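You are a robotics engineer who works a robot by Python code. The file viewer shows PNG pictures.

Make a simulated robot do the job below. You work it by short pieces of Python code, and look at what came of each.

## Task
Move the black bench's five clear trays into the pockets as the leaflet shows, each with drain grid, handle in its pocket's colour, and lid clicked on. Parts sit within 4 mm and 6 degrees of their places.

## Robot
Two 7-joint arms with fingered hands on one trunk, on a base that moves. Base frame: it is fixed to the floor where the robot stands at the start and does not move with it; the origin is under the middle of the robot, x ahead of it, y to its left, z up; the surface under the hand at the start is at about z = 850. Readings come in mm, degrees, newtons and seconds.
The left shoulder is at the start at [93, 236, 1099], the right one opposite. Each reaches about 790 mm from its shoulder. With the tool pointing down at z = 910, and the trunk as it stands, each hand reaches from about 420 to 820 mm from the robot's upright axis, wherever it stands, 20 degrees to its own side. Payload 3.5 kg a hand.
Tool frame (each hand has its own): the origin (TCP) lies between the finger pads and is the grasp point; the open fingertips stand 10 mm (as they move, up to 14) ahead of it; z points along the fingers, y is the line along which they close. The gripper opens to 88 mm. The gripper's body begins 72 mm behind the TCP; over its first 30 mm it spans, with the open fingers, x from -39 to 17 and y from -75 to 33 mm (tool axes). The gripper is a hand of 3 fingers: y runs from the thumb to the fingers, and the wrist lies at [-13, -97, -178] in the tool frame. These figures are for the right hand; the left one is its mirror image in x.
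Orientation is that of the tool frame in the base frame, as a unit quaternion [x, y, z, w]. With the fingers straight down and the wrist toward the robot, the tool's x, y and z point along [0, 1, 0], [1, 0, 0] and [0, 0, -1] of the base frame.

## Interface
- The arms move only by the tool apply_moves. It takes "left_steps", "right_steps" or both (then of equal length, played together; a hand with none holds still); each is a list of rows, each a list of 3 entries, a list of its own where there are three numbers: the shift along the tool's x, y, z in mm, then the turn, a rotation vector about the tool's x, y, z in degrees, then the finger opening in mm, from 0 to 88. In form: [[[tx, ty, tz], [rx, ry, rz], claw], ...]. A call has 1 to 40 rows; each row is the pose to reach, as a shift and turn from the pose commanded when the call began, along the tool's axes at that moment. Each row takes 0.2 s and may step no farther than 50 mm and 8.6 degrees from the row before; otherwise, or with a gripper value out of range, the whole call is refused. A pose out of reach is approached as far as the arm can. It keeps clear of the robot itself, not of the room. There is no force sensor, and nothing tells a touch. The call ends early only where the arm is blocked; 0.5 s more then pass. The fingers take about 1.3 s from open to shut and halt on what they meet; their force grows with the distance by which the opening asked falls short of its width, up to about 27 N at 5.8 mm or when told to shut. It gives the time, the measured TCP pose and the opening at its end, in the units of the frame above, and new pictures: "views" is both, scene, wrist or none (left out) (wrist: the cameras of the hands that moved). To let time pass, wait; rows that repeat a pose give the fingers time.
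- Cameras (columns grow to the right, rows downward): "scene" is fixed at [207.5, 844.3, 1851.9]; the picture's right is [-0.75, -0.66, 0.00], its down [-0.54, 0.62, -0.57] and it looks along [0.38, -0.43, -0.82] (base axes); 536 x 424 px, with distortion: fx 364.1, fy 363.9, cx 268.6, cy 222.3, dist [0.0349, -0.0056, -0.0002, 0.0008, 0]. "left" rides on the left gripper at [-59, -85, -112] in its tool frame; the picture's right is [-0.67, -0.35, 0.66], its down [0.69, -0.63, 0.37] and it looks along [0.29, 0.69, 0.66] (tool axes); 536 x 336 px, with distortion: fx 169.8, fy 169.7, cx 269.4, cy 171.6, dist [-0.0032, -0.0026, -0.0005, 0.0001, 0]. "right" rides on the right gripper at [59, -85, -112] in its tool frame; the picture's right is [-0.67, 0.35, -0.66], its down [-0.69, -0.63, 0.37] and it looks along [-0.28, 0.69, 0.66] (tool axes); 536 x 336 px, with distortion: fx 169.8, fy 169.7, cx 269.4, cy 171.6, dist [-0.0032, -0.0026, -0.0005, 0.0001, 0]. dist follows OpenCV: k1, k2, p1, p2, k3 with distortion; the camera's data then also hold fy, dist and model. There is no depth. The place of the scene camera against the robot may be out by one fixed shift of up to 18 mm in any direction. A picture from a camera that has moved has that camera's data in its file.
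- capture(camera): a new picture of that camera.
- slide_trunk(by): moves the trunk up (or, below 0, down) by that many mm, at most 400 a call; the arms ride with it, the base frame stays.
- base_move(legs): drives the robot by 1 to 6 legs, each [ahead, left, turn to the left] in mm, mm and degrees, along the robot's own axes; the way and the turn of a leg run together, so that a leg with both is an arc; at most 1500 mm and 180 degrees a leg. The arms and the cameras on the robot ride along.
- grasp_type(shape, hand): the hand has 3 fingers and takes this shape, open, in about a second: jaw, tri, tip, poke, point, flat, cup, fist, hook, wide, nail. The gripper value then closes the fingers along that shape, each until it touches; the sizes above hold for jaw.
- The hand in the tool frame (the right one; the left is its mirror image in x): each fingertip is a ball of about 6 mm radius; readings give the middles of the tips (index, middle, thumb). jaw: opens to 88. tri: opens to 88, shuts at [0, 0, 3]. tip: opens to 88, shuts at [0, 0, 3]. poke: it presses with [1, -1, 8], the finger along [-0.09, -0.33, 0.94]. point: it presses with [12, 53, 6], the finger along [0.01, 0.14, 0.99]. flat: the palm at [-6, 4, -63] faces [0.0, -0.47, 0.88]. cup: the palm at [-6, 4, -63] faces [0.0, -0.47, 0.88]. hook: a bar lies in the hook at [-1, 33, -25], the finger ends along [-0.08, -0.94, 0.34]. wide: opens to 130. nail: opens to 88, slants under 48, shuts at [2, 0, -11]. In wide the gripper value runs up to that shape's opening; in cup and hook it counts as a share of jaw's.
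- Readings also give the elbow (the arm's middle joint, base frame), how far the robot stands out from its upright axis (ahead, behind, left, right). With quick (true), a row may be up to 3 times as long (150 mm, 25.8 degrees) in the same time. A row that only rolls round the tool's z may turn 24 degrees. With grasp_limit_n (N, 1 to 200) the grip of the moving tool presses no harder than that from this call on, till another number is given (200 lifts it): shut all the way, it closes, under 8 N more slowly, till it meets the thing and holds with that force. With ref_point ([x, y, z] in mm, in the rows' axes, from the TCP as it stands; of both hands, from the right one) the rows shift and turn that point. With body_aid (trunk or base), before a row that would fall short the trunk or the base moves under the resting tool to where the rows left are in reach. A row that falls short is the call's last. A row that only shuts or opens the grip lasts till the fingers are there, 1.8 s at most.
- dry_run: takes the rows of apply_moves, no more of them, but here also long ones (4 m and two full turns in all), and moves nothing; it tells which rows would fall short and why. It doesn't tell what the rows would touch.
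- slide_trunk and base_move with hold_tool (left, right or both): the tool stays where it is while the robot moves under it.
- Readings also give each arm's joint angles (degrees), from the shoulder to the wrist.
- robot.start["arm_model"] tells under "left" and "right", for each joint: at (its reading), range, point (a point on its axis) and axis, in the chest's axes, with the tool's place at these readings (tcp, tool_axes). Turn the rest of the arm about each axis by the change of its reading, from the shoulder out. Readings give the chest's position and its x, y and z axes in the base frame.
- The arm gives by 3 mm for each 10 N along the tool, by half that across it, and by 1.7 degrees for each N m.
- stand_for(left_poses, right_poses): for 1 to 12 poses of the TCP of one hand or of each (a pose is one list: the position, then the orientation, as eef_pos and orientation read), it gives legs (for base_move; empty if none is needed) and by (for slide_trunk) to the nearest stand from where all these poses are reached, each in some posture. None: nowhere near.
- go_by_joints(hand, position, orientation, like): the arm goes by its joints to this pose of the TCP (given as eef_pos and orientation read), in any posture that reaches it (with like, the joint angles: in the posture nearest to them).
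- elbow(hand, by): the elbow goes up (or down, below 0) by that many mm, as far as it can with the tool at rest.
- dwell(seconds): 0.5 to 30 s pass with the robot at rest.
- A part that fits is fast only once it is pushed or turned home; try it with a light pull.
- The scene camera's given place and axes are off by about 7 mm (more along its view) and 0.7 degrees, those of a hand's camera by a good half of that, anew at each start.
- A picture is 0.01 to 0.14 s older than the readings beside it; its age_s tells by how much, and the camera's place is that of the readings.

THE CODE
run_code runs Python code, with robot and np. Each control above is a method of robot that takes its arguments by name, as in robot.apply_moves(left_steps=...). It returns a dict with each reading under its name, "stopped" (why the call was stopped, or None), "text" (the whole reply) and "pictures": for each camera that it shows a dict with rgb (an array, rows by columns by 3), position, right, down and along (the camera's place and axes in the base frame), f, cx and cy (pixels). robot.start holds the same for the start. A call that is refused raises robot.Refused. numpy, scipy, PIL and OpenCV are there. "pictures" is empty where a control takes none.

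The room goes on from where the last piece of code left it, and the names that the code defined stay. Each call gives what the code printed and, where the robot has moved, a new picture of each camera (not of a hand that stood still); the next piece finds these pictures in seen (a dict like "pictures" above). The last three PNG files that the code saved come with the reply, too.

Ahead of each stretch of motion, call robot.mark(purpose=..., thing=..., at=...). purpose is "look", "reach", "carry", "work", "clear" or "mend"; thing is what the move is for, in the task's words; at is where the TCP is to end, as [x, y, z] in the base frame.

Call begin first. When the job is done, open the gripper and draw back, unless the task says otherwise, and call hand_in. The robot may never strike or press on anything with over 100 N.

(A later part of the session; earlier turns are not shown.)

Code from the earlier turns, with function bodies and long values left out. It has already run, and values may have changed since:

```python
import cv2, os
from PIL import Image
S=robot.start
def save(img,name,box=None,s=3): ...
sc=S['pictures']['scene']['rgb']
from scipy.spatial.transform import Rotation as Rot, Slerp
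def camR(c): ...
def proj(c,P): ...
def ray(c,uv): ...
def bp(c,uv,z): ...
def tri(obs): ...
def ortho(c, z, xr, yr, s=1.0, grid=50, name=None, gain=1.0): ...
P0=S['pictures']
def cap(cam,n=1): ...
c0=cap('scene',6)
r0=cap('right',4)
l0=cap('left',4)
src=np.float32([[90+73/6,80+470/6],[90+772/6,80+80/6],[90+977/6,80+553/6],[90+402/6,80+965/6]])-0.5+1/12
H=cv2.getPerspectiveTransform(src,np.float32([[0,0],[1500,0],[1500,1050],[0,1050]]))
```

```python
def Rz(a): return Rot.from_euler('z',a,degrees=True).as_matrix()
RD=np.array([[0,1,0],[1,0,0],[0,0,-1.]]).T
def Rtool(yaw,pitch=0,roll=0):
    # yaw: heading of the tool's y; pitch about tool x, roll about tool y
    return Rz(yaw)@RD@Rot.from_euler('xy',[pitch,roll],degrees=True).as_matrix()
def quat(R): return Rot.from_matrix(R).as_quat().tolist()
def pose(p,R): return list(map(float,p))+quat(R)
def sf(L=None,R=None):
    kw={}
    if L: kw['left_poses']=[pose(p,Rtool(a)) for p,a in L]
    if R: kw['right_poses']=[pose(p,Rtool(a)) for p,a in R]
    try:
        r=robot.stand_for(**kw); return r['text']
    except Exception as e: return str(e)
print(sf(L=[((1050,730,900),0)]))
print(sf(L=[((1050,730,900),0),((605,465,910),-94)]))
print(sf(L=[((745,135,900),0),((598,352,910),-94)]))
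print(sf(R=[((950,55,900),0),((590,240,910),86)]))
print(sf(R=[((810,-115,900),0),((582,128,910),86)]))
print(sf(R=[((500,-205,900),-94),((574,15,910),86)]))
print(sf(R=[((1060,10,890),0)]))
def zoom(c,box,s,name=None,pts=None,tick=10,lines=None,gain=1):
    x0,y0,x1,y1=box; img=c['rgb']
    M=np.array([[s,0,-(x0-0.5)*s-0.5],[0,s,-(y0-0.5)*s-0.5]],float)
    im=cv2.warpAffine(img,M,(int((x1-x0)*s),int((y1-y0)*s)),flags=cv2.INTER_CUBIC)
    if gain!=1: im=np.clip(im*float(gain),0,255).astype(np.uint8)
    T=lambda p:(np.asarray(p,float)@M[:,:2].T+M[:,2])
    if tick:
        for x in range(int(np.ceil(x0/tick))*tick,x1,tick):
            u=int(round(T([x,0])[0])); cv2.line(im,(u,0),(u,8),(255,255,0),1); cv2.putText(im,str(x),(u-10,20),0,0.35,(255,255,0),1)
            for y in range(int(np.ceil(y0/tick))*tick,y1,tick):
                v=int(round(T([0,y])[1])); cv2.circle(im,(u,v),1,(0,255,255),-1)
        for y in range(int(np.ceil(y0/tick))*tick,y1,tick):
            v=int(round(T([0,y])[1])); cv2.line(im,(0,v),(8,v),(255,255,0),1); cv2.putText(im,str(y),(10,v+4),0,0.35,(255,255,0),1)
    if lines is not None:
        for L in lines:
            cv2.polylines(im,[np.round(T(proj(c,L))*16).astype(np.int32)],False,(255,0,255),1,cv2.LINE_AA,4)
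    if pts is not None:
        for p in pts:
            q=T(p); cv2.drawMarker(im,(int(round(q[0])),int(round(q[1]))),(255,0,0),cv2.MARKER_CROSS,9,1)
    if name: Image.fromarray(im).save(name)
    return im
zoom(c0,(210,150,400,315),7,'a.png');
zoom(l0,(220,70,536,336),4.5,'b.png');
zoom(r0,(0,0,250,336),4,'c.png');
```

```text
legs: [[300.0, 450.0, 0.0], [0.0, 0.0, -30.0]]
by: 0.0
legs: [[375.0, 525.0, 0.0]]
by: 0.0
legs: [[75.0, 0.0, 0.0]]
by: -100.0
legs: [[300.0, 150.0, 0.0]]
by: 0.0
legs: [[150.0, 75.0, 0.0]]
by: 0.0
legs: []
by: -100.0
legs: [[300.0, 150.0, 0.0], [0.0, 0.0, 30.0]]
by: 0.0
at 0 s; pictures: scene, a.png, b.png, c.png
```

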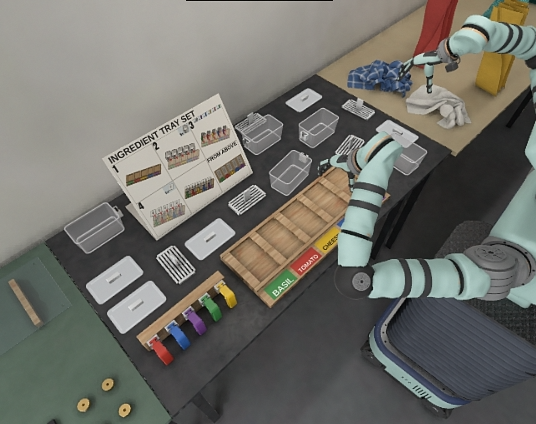

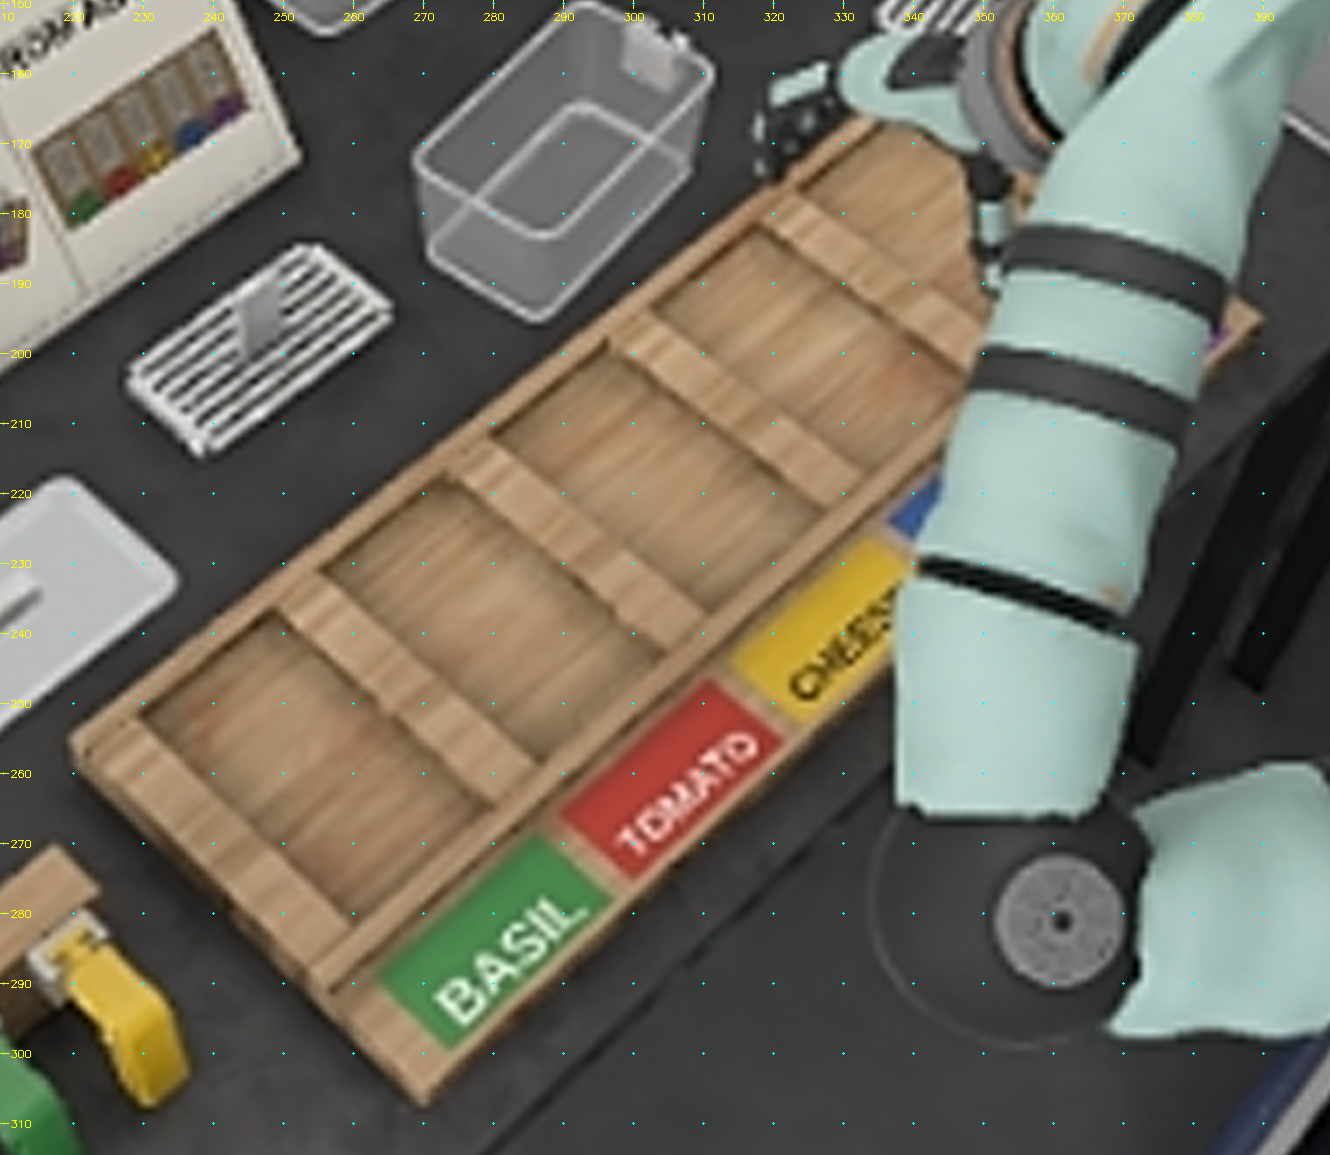

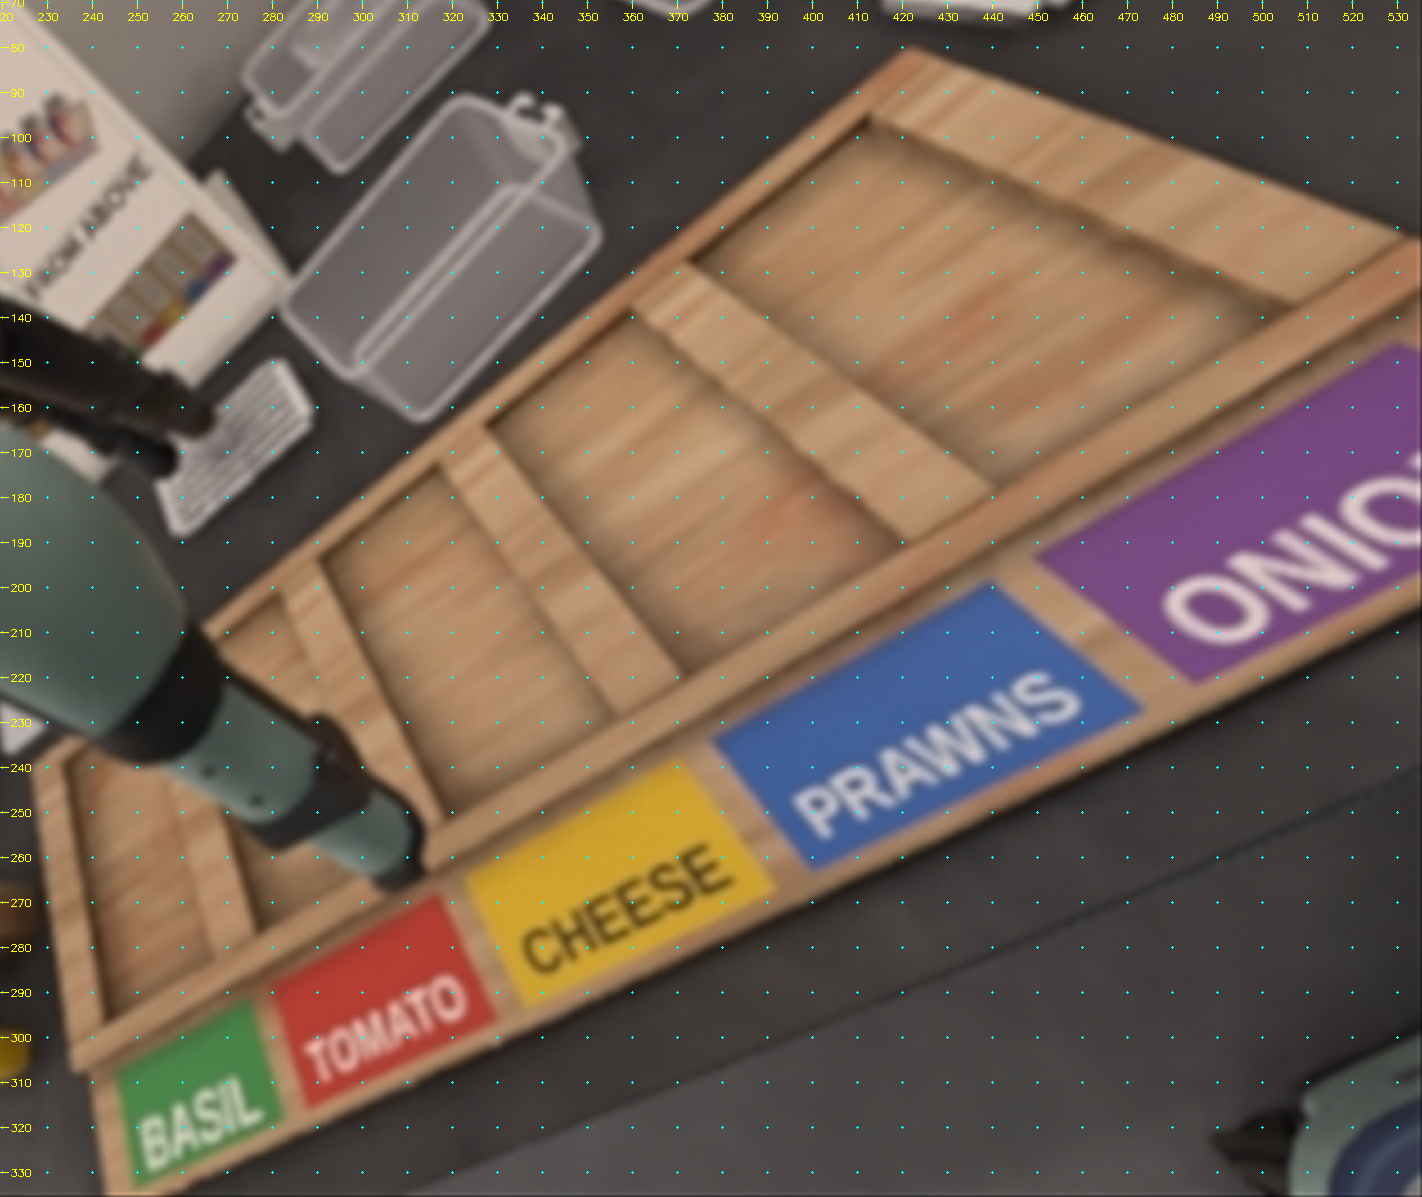

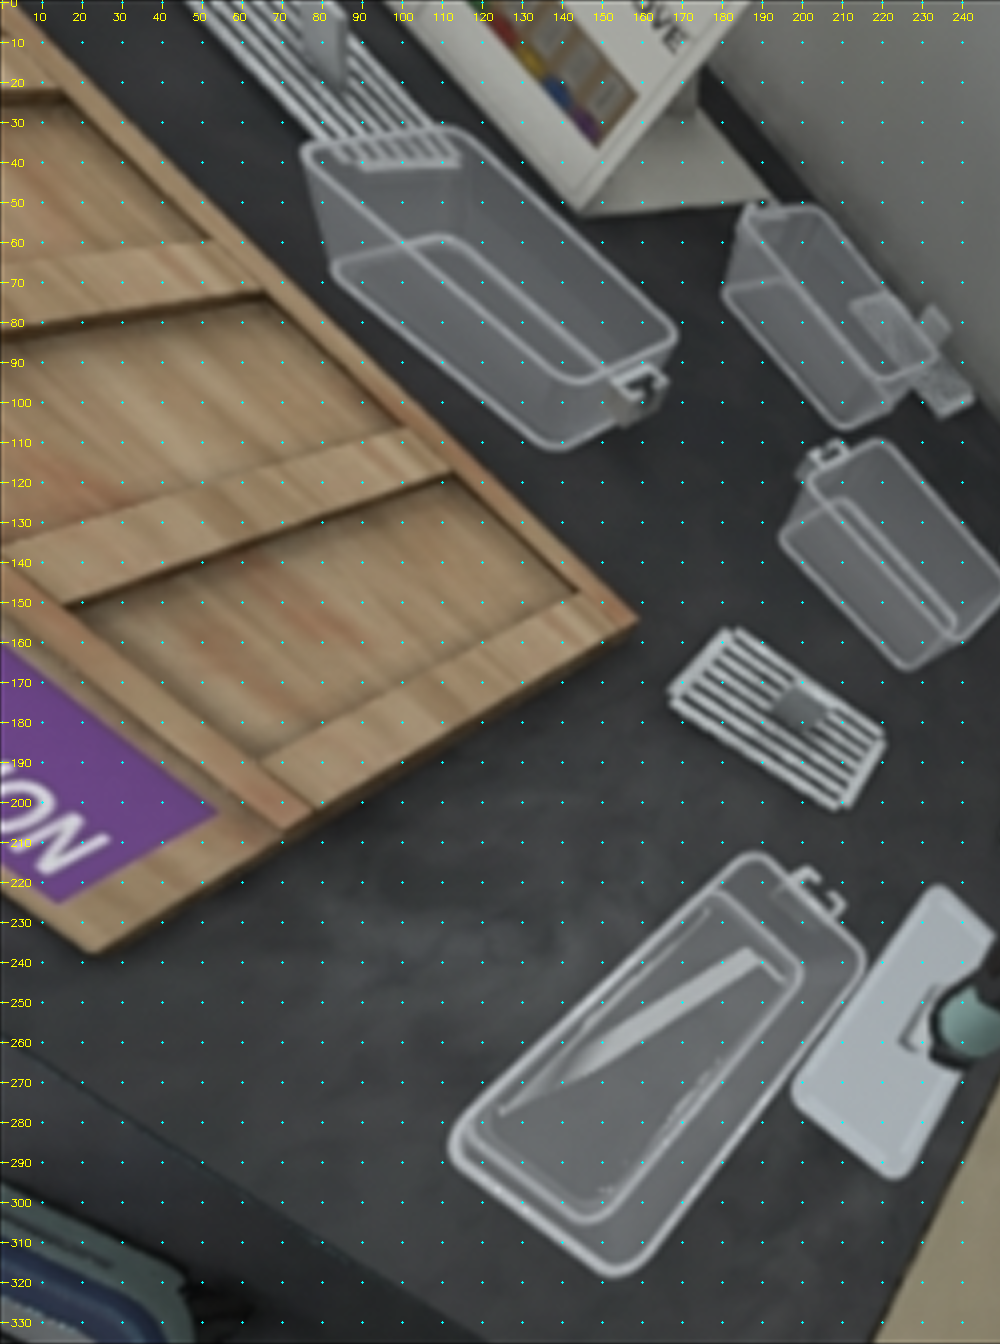

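```python
PAR={};PRI={}
def setp(n,v,sd): PAR[n]=float(v);PRI[n]=(float(v),float(sd))
for cam,st,sr in [('scene',9,0.6),('left',3,0.4),('right',3,0.4)]:
    for i in range(3): setp(f'{cam}.t{i}',0,st); setp(f'{cam}.r{i}',0,sr)
VIEWS={}
def addview(name,c,cam,st=0.25,sr=0.06):
    c=dict(c);c['cam']=cam;c['name']=name;VIEWS[name]=c
    if cam!='scene':
        for i in range(3): setp(f'{name}.t{i}',0,st); setp(f'{name}.r{i}',0,sr)
    return c
class Track(dict):
    def __init__(s,d): s.d=d;s.used=set()
    def __getitem__(s,k): s.used.add(k);return s.d[k]
    def __contains__(s,k): return k in s.d
def corr(c,p=None):
    p=PAR if p is None else p
    if isinstance(c,str): c=VIEWS[c]
    cam=c['cam'];t=np.array([p[f'{cam}.t{i}'] for i in range(3)]);r=np.array([p[f'{cam}.r{i}'] for i in range(3)])
    n=c.get('name')
    if f'{n}.t0' in p:
        t=t+np.array([p[f'{n}.t{i}'] for i in range(3)]);r=r+np.array([p[f'{n}.r{i}'] for i in range(3)])
    R0=camR(c);R=cv2.Rodrigues(np.radians(r))[0]@R0
    d=dict(c);d['position']=np.asarray(c['position'])+R0.T@t;d['right'],d['down'],d['along']=R
    return d
def place(p,o,L):
    a=np.radians(p[o+'.a']);L=np.asarray(L,float);c,s=np.cos(a),np.sin(a)
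    if o+'.rx' in p: L=L@cv2.Rodrigues(np.radians([p[o+'.rx'],p[o+'.ry'],0.]))[0].T
    z=p[o+'.z'] if o+'.z' in p else p['tz']
    return np.stack([p[o+'.x']+c*L[...,0]-s*L[...,1],p[o+'.y']+s*L[...,0]+c*L[...,1],z+L[...,2]],-1)
def setobj(o,x,y,a,sd=30,sa=10): setp(o+'.x',x,sd);setp(o+'.y',y,sd);setp(o+'.a',a,sa)
OBS={}  # key -> residual function of params
def solve(keys=None,free=None,it=6,verbose=False,rob=2.0):
    keys=list(OBS) if keys is None else keys
    deps={}
    for k in keys:
        t=Track(PAR);OBS[k](t);deps[k]=[n for n in t.used if free is None or free(n)]
    names=sorted(set(sum(deps.values(),[])));ix={n:i for i,n in enumerate(names)}
    for _ in range(it):
        H=np.diag([1/PRI[n][1]**2 for n in names]);g=np.array([(PAR[n]-PRI[n][0])/PRI[n][1]**2 for n in names])
        for k in keys:
            if not deps[k]: continue
            r=OBS[k](PAR)
            if len(r)==0: continue
            J=np.zeros((len(r),len(deps[k])))
            for j,n in enumerate(deps[k]):
                v=PAR[n];PAR[n]=v+1e-3;J[:,j]=(OBS[k](PAR)-r)/1e-3;PAR[n]=v
            w=1/(1+(r/rob)**2);I=[ix[n] for n in deps[k]]
            H[np.ix_(I,I)]+=J.T@(J*w[:,None]);g[I]+=J.T@(w*r)
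        d=-np.linalg.solve(H,g)
        for n in names: PAR[n]+=d[ix[n]]
        if np.abs(d).max()<0.01: break
    C=np.linalg.inv(H);SD.update({n:np.sqrt(C[ix[n],ix[n]]) for n in names})
    if verbose:
        for k in keys:
            r=OBS[k](PAR);print(k,len(r),'med|r| %.2f'%(np.median(np.abs(r)) if len(r) else 0))
SD={}
def show(*pre):
    for q in pre: print(q,' '.join('%s=%.2f(%.2f)'%(n[len(q):],PAR[n],SD.get(n,-1)) for n in PAR if n.startswith(q)))
addview('s0',c0,'scene');addview('l0',l0,'left');addview('r0',r0,'right')
setp('tz',850,5)
setobj('rack',590,240,-4)
for n,v in dict(pitch=113,pw=84,pl=140,t=8,h=20,lb=-90,lf=-138,lw=104,bk=82,hw=297,fr=-146,fw=82).items(): setp('K.'+n,v,20)
def rackpt(p,n):
    k=n[0]
    if k in 'LP':
        i=int(n[1]);y=(3-i)*p['K.pitch'];sx=n[2]=='B';sy=1 if n[3]=='L' else -1
        if k=='L': return [p['K.lb'] if sx else p['K.lf'],y+sy*p['K.lw']/2,p['K.t']]
        return [p['K.pl']/2*(1 if sx else -1),y+sy*p['K.pw']/2,p['K.h']]
    sy=1 if n[1]=='L' else -1
    if k=='B': return [p['K.bk'],sy*p['K.hw'],p['K.h']]
    if k=='F': return [p['K.fr'],sy*p['K.hw'],p['K.t']]
def unz(box,s,P): return (np.array(P,float)+0.5)/s+np.array(box[:2])-0.5
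def rackobs(v,box,s,d,sig=0.4):
    names=list(d);uv=unz(box,s,[d[n] for n in names])
    OBS[(v,'rackpts')]=lambda p:((proj(corr(v,p),place(p,'rack',[rackpt(p,n) for n in names]))-uv)/sig).ravel()
rackobs('s0',(210,150),7,dict(L1BL=(376,975),L1BR=(542,836),L1FR=(614,899),L1FL=(450,1049),L2BL=(558,816),L2BR=(711,678),L2FR=(784,741),L2FL=(632,880),L3BL=(728,661),L3BR=(869,539),L3FL=(801,723),L4BL=(888,524),FR=(1263,318),FL=(426,1102),BL=(70,741),P1BL=(141,714),P1BR=(275,609),P2BL=(322,570),P2BR=(446,475),P3BL=(490,434),P3BR=(608,341),P4BL=(650,306),P4BR=(759,221),P5BL=(797,189),P1FL=(357,926),P1FR=(494,806),P2FL=(543,764),P2FR=(670,652),P3FL=(712,613),P3FR=(829,510),P4FL=(868,474)))
rackobs('l0',(220,70),4.5,dict(L1BL=(115,1071),L1BR=(250,999),L1FR=(287,1119),L1FL=(135,1189),L2BL=(271,987),L2BR=(441,892),L2FR=(498,1017),L2FL=(305,1109),L3BL=(465,879),L3BR=(678,758),L3FR=(777,888),L3FL=(526,1005),L4BL=(710,741),L4BR=(992,579),L4FR=(1145,709),L4FL=(813,872),L5BL=(1032,556),L5BR=(1400,342),L5FL=(1196,686),BR=(909,45),P5BR=(869,114),P5BL=(687,260),P4BR=(632,306),P4BL=(484,426),P3BR=(439,462),P3BL=(318,559),P2BR=(281,590),P1BL=(62,763),P5FR=(1301,303),P5FL=(1001,487),P4FR=(905,544),P4FL=(692,673),P3FR=(620,718),P3FL=(445,823),P2FL=(261,930),P1FR=(219,957),P1FL=(106,1022)))
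rackobs('r0',(0,0),4,dict(L5BR=(219,811),L5FR=(58,904),FR=(93,952),BR=(640,619),P5BR=(581,593),P5BL=(456,472),P4BR=(406,425),P4BL=(266,290),P3BR=(213,238),P3BL=(66,90),P5FR=(258,763),P5FL=(63,606)))
solve(verbose=True,it=10)
show('scene.','left.','right.','rack.','K.','tz')
```

```text
('s0', 'rackpts') 62 med|r| 0.43
('l0', 'rackpts') 74 med|r| 0.55
('r0', 'rackpts') 24 med|r| 0.48
scene. t0=-3.45(5.90) r0=0.28(0.25) t1=-5.53(5.63) r1=0.29(0.26) t2=-0.66(7.21) r2=-0.06(0.26)
left. t0=1.33(2.28) r0=0.11(0.23) t1=0.33(2.38) r1=0.34(0.19) t2=2.65(2.26) r2=-0.14(0.19)
right. t0=0.73(2.46) r0=0.03(0.25) t1=0.46(2.45) r1=0.23(0.28) t2=-2.47(2.30) r2=0.08(0.22)
rack. x=589.22(2.92) y=250.60(2.63) a=-4.45(0.24)
K. pitch=109.96(0.82) pw=81.17(0.67) pl=140.64(1.12) t=18.16(5.76) h=27.20(5.75) lb=-89.36(0.72) lf=-134.41(1.04) lw=97.49(0.77) bk=82.98(0.89) hw=288.54(2.17) fr=-139.05(1.15) fw=82.00(-1.00)
tz =851.08(4.73)
at 0 s; pictures: none, as the robot has not moved
```

```python
from scipy.ndimage import map_coordinates, gaussian_filter1d
def rrect(l,w,r,z,n=(10,6,2),closed=False):
    P=[];a=l/2-r;b=w/2-r
    def lin(p,q,k): 
        t=((np.arange(k)+.5)/k)[:,None];return np.array(p)*(1-t)+np.array(q)*t
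    def arc(cx,cy,a0,k):
        t=np.radians(a0+90*(np.arange(k)+.5)/k);return np.c_[cx+r*np.cos(t),cy+r*np.sin(t)]
    P=np.vstack([lin((-a,-w/2),(a,-w/2),n[0]),arc(a,-b,-90,n[2]),lin((l/2,-b),(l/2,b),n[1]),arc(a,b,0,n[2]),lin((a,w/2),(-a,w/2),n[0]),arc(-a,b,90,n[2]),lin((-l/2,b),(-l/2,-b),n[1]),arc(-a,-b,180,n[2])])
    P=np.c_[P,np.full(len(P),z)]
    return np.vstack([P,P[:1]]) if closed else P
def rrtan(n=(10,6,2)):
    T=[]
    for q,k in enumerate([n[0],n[1],n[0],n[1]]):
        T+=[90*q]*k+list(90*q+90*(np.arange(n[2])+.5)/max(n[2],1))
    T=np.radians(T);return np.c_[np.cos(T),np.sin(T),0*T]
for n,v in dict(lb=132,wb=74,lt=148,wt=86,H=62,rb=9,rt=11).items(): setp('T.'+n,v,10)
def gray(c):
    if 'g' not in c: c['g']=c['rgb'].astype(float).mean(2)
    return c['g']
def findedge(c,uv,nrm,kind,R,thr,img=None):
    # returns offset along the normal and strength
    g=gray(c) if img is None else img
    s=np.arange(-R-3,R+3.01,0.25);tan=np.c_[-nrm[:,1],nrm[:,0]]
    pr=0
    for o in (-0.7,0,0.7):
        Q=uv[:,None,:]+s[None,:,None]*nrm[:,None,:]+o*tan[:,None,:]
        pr=pr+map_coordinates(g,[Q[...,1],Q[...,0]],order=3 if False else 1,mode='nearest')/3
    if kind=='ridge': f=-gaussian_filter1d(pr,3.6,axis=1,order=2)*16
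    elif kind=='valley': f=gaussian_filter1d(pr,3.6,axis=1,order=2)*16
    elif kind=='up': f=gaussian_filter1d(pr,2.5,axis=1,order=1)*4
    elif kind=='down': f=-gaussian_filter1d(pr,2.5,axis=1,order=1)*4
    else: f=np.abs(gaussian_filter1d(pr,2.5,axis=1,order=1)*4)
    wgt=np.exp(-0.5*(s/(R*0.9))**2)*(np.abs(s)<=R)
    pk=(f>=np.roll(f,1,1))&(f>=np.roll(f,-1,1))
    k=np.argmax(np.where(pk,f*wgt,-1),1);k=np.clip(k,1,len(s)-2);i=np.arange(len(uv))
    a,b,d=f[i,k-1],f[i,k],f[i,k+1];off=s[k]+0.25*0.5*(a-d)/np.minimum(a-2*b+d,-1e-9)
    h,w=g.shape
    ok=(b>thr)&(np.abs(off)<=R)&(uv[:,0]>3)&(uv[:,0]<w-4)&(uv[:,1]>3)&(uv[:,1]<h-4)
    return off,ok
MASK={}
EPTS={}
def edgeobs(v,o,tag,Lf,Tn,kind,R=2.5,thr=4,sig=0.5,sel=None,img=None):
    # Lf(p): local points, Tn: local tangents; normal = tangent turned so that for a ccw loop seen from above it points outward
    c=corr(v);L=Lf(PAR);P=place(PAR,o,L);uv=proj(c,P);t=proj(c,place(PAR,o,L+0.3*Tn))-uv
    t/=np.maximum(np.linalg.norm(t,axis=1,keepdims=True),1e-9);nrm=np.c_[-t[:,1],t[:,0]]
    off,ok=findedge(VIEWS[v],uv,nrm,kind,R,thr,img)
    ok&=((P-c['position'])@c['along']>20)
    if sel is not None: ok&=sel
    if v in MASK:
        m=MASK[v];ii=np.clip(np.round(uv).astype(int),0,[m.shape[1]-1,m.shape[0]-1]);ok&=~m[ii[:,1],ii[:,0]]
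    q=(uv+off[:,None]*nrm)[ok];nn=nrm[ok];EPTS[(v,o,tag)]=q
    if ok.sum()==0: OBS.pop((v,o,tag),None);return []
    OBS[(v,o,tag)]=lambda p:((proj(corr(v,p),place(p,o,Lf(p)[ok]))-q)*nn).sum(1)/sig
    return [(v,o,tag)]
trayB=lambda p,**k:rrect(p['T.lb'],p['T.wb'],p['T.rb'],1.0,**k)
trayT=lambda p,**k:rrect(p['T.lt'],p['T.wt'],p['T.rt'],p['T.H'],**k)
def trayobs(v,o,R=2.5,bottom=True):
    k=edgeobs(v,o,'top',trayT,rrtan(),'ridge',R)
    if bottom: k+=edgeobs(v,o,'bot',trayB,rrtan(),'ridge',R)
    return k
def traylines(o):
    return [place(PAR,o,trayB(PAR,closed=True)),place(PAR,o,trayT(PAR,closed=True)),place(PAR,o,[[-PAR['T.lt']/2,0,PAR['T.H']],[-PAR['T.lt']/2-10,0,PAR['T.H']]])]
setobj('T1',1052,728,86);setobj('T2',743,135,93);setobj('T3',953,55,-94);setobj('T4',813,-115,-94);setobj('T5',500,-205,175)
def polymask(v,polys):
    m=np.zeros(VIEWS[v]['rgb'].shape[:2],np.uint8)
    for p in polys: cv2.fillPoly(m,[np.int32(p)],1)
    MASK[v]=m>0
polymask('s0',[[(316,160),(345,150),(383,128),(405,145),(393,166),(372,260),(500,235),(536,235),(536,310),(335,300),(345,200),(316,180)]])
TR=['T1','T2','T3','T4','T5']
L=sum([traylines(o) for o in TR],[])
zoom(corr('s0'),(50,90,440,270),3.8,'a.png',lines=L,tick=0);
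zoom(corr('l0'),(220,0,536,200),4,'b.png',lines=L,tick=0);
zoom(corr('r0'),(50,0,280,336),3.5,'c.png',lines=L,tick=0);
```

```text
at 0 s; pictures: a.png, b.png, c.png
```

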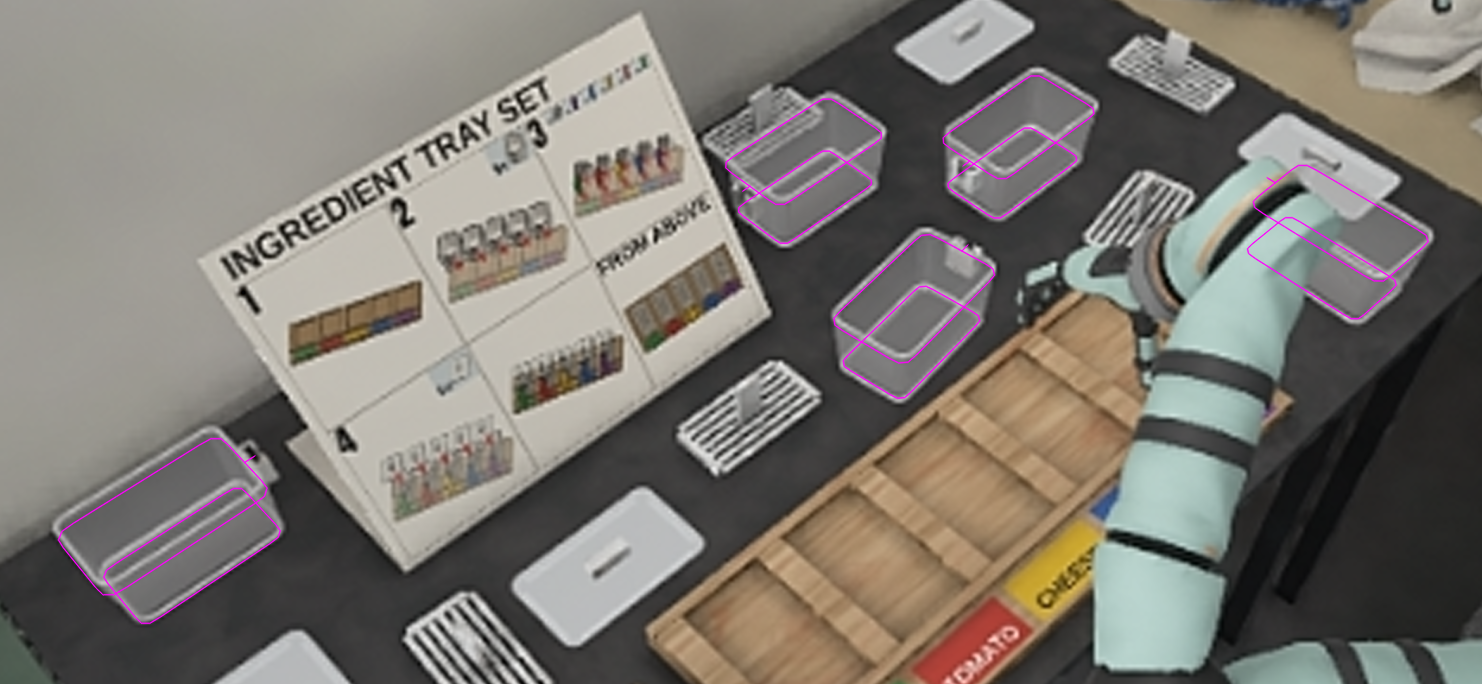

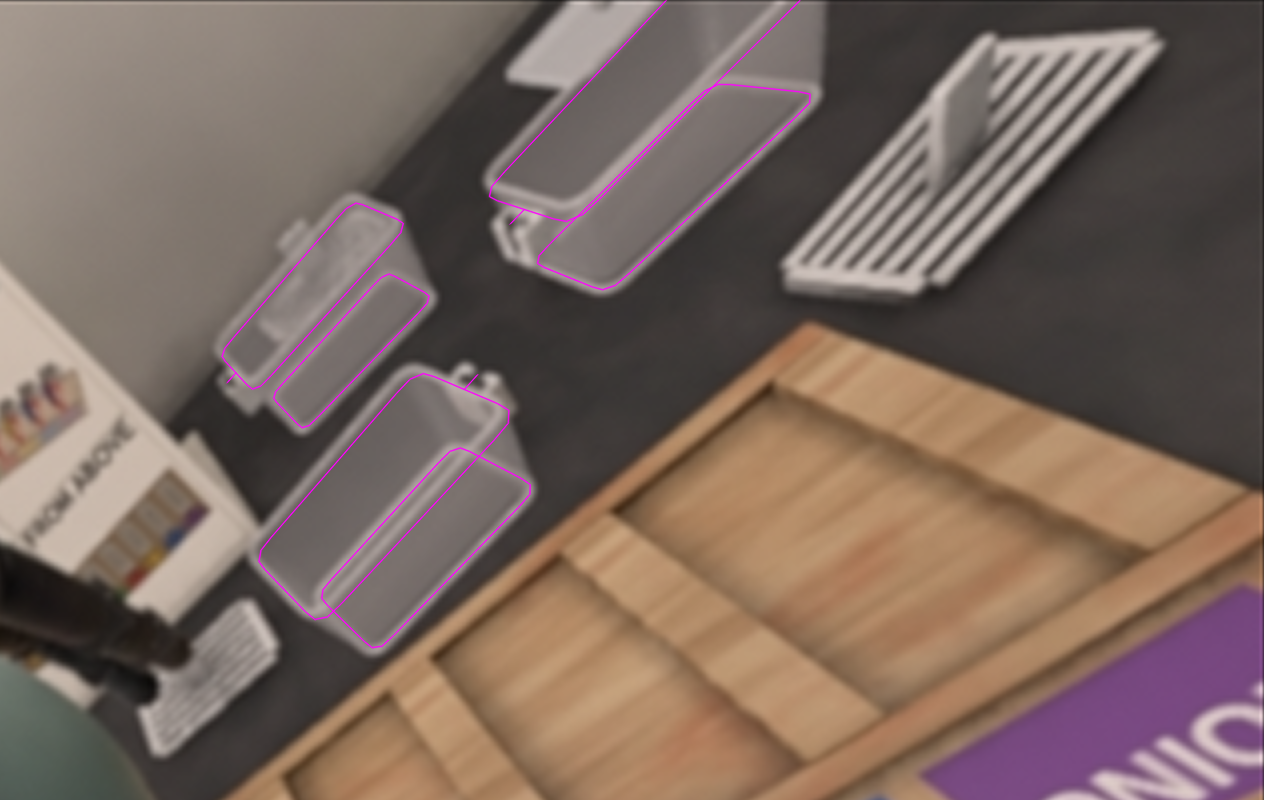

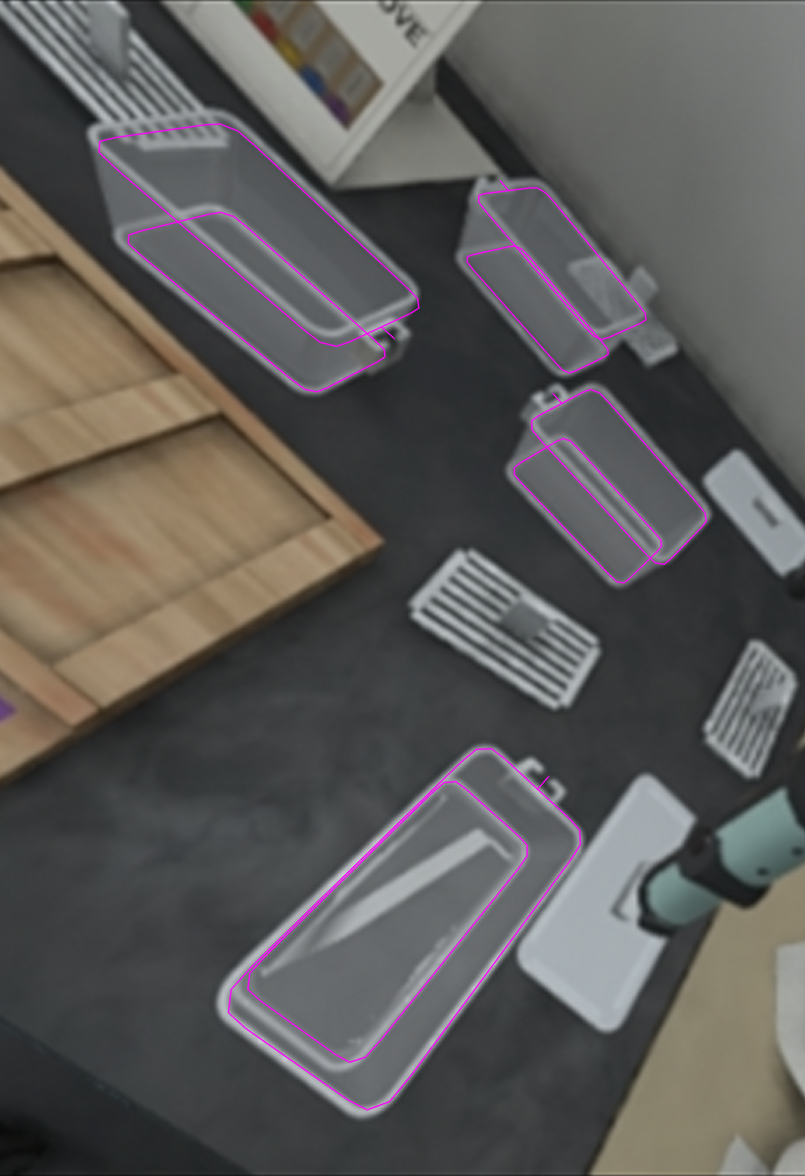

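```python
PAR['T.H']=67;PAR['T1.x']+=3
pairs=[('s0',o) for o in TR]+[('l0',o) for o in ['T2','T3','T4']]+[('r0',o) for o in ['T2','T3','T4','T5']]
for R in (3,2.5,2,1.5):
    for v,o in pairs: trayobs(v,o,R)
    solve(it=4)
solve(verbose=True)
show('scene.','left.','right.','rack.','K.','tz','T.',*[o+'.' for o in TR])
L=sum([traylines(o) for o in TR],[])
zoom(corr('s0'),(50,90,440,270),3.8,'a.png',lines=L,tick=0);
zoom(corr('l0'),(220,0,536,200),4,'b.png',lines=L,tick=0);
zoom(corr('r0'),(50,0,280,336),3.5,'c.png',lines=L,tick=0);
```

```text
('s0', 'rackpts') 62 med|r| 0.37
('l0', 'rackpts') 74 med|r| 0.50
('r0', 'rackpts') 24 med|r| 0.54
('s0', 'T1', 'top') 40 med|r| 0.12
('s0', 'T1', 'bot') 40 med|r| 0.14
('s0', 'T2', 'top') 40 med|r| 0.16
('s0', 'T2', 'bot') 40 med|r| 0.17
('s0', 'T3', 'top') 38 med|r| 0.14
('s0', 'T3', 'bot') 40 med|r| 0.19
('s0', 'T4', 'top') 40 med|r| 0.11
('s0', 'T4', 'bot') 38 med|r| 0.22
('s0', 'T5', 'top') 22 med|r| 0.34
('s0', 'T5', 'bot') 20 med|r| 0.17
('l0', 'T2', 'top') 40 med|r| 0.19
('l0', 'T2', 'bot') 40 med|r| 0.13
('l0', 'T3', 'top') 40 med|r| 0.23
('l0', 'T3', 'bot') 40 med|r| 0.15
('l0', 'T4', 'top') 26 med|r| 0.27
('l0', 'T4', 'bot') 35 med|r| 0.18
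('r0', 'T2', 'top') 40 med|r| 0.13
('r0', 'T2', 'bot') 38 med|r| 0.24
('r0', 'T3', 'top') 40 med|r| 0.20
('r0', 'T3', 'bot') 40 med|r| 0.20
('r0', 'T4', 'top') 40 med|r| 0.10
('r0', 'T4', 'bot') 40 med|r| 0.13
('r0', 'T5', 'top') 40 med|r| 0.19
('r0', 'T5', 'bot') 40 med|r| 0.22
scene. t0=-4.71(4.39) r0=0.33(0.09) t1=-5.40(3.32) r1=0.23(0.15) t2=-0.10(6.26) r2=0.06(0.19)
left. t0=1.04(2.06) r0=0.26(0.17) t1=0.03(2.12) r1=0.24(0.12) t2=3.46(2.03) r2=-0.09(0.16)
right. t0=0.69(2.31) r0=-0.07(0.17) t1=1.24(2.20) r1=0.11(0.13) t2=-3.03(2.07) r2=0.04(0.17)
rack. x=589.31(2.42) y=250.91(2.44) a=-4.33(0.23)
K. pitch=110.09(0.68) pw=81.38(0.58) pl=140.99(0.92) t=16.61(0.61) h=25.47(0.47) lb=-89.60(0.60) lf=-134.70(0.86) lw=97.61(0.65) bk=83.13(0.78) hw=288.91(1.81) fr=-139.42(0.95) fw=82.00(-1.00)
tz =851.74(2.94)
T. lb=135.15(0.86) wb=75.02(0.53) lt=144.62(0.92) wt=84.79(0.58) H=69.11(0.45) rb=12.61(0.65) rt=12.55(0.60)
T1. x=1053.35(5.21) y=726.82(5.18) a=85.83(0.50)
T2. x=741.82(2.85) y=137.22(2.44) a=93.36(0.31)
T3. x=948.33(3.86) y=57.04(2.90) a=-94.87(0.40)
T4. x=811.22(3.24) y=-114.23(2.79) a=-93.70(0.36)
T5. x=498.01(2.37) y=-203.15(2.66) a=173.88(0.30)
at 0 s; pictures: a.png, b.png, c.png
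```

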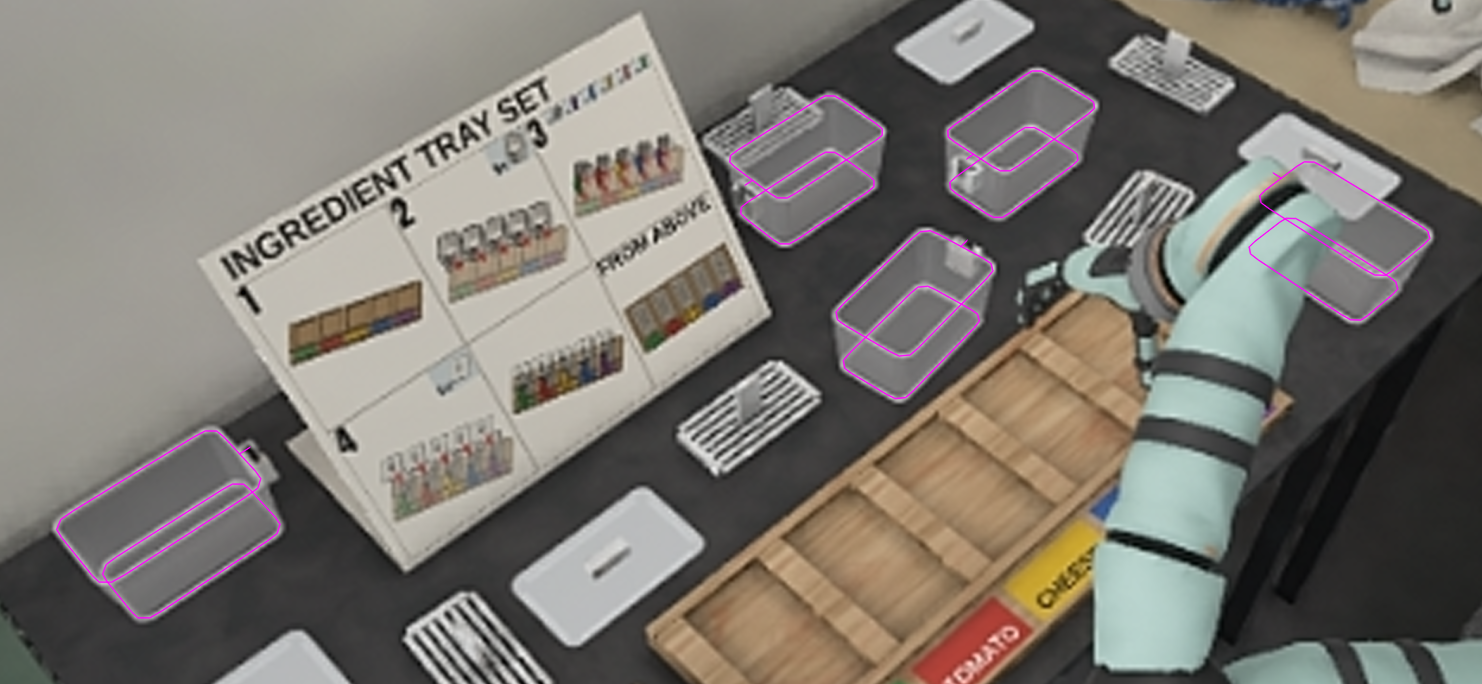

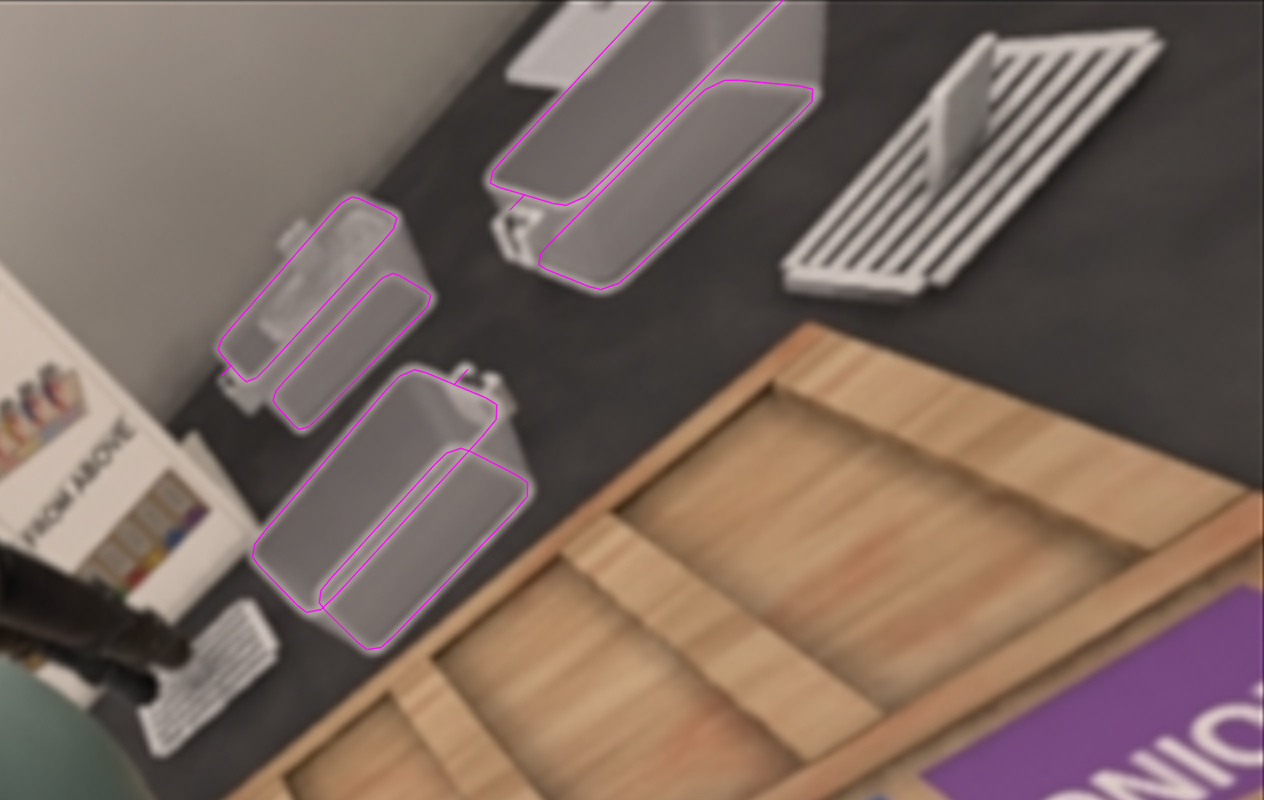

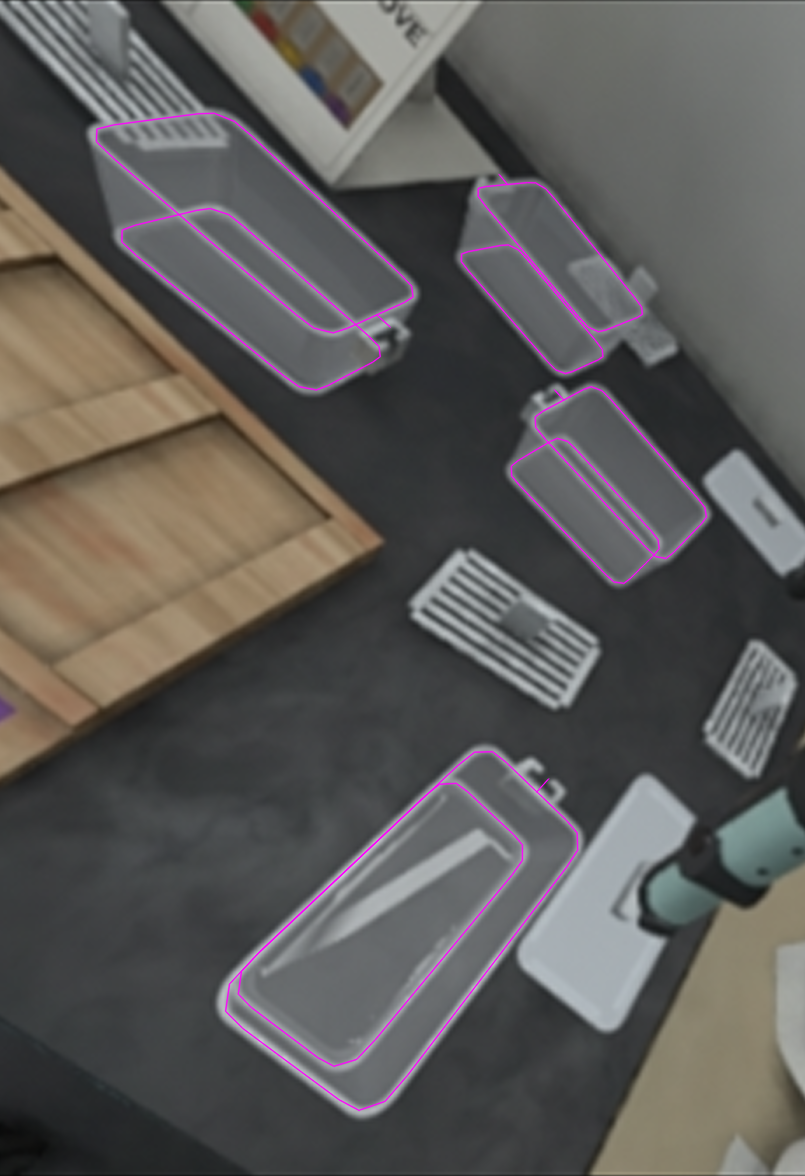

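```python
zoom(corr('s0'),(130,262,245,372),10,'a.png');
zoom(corr('r0'),(140,140,280,300),7,'b.png',gain=1.2);
zoom(corr('l0'),(150,210,245,336),9,'c.png',gain=1.2);
```

```text
at 0 s; pictures: a.png, b.png, c.png
```

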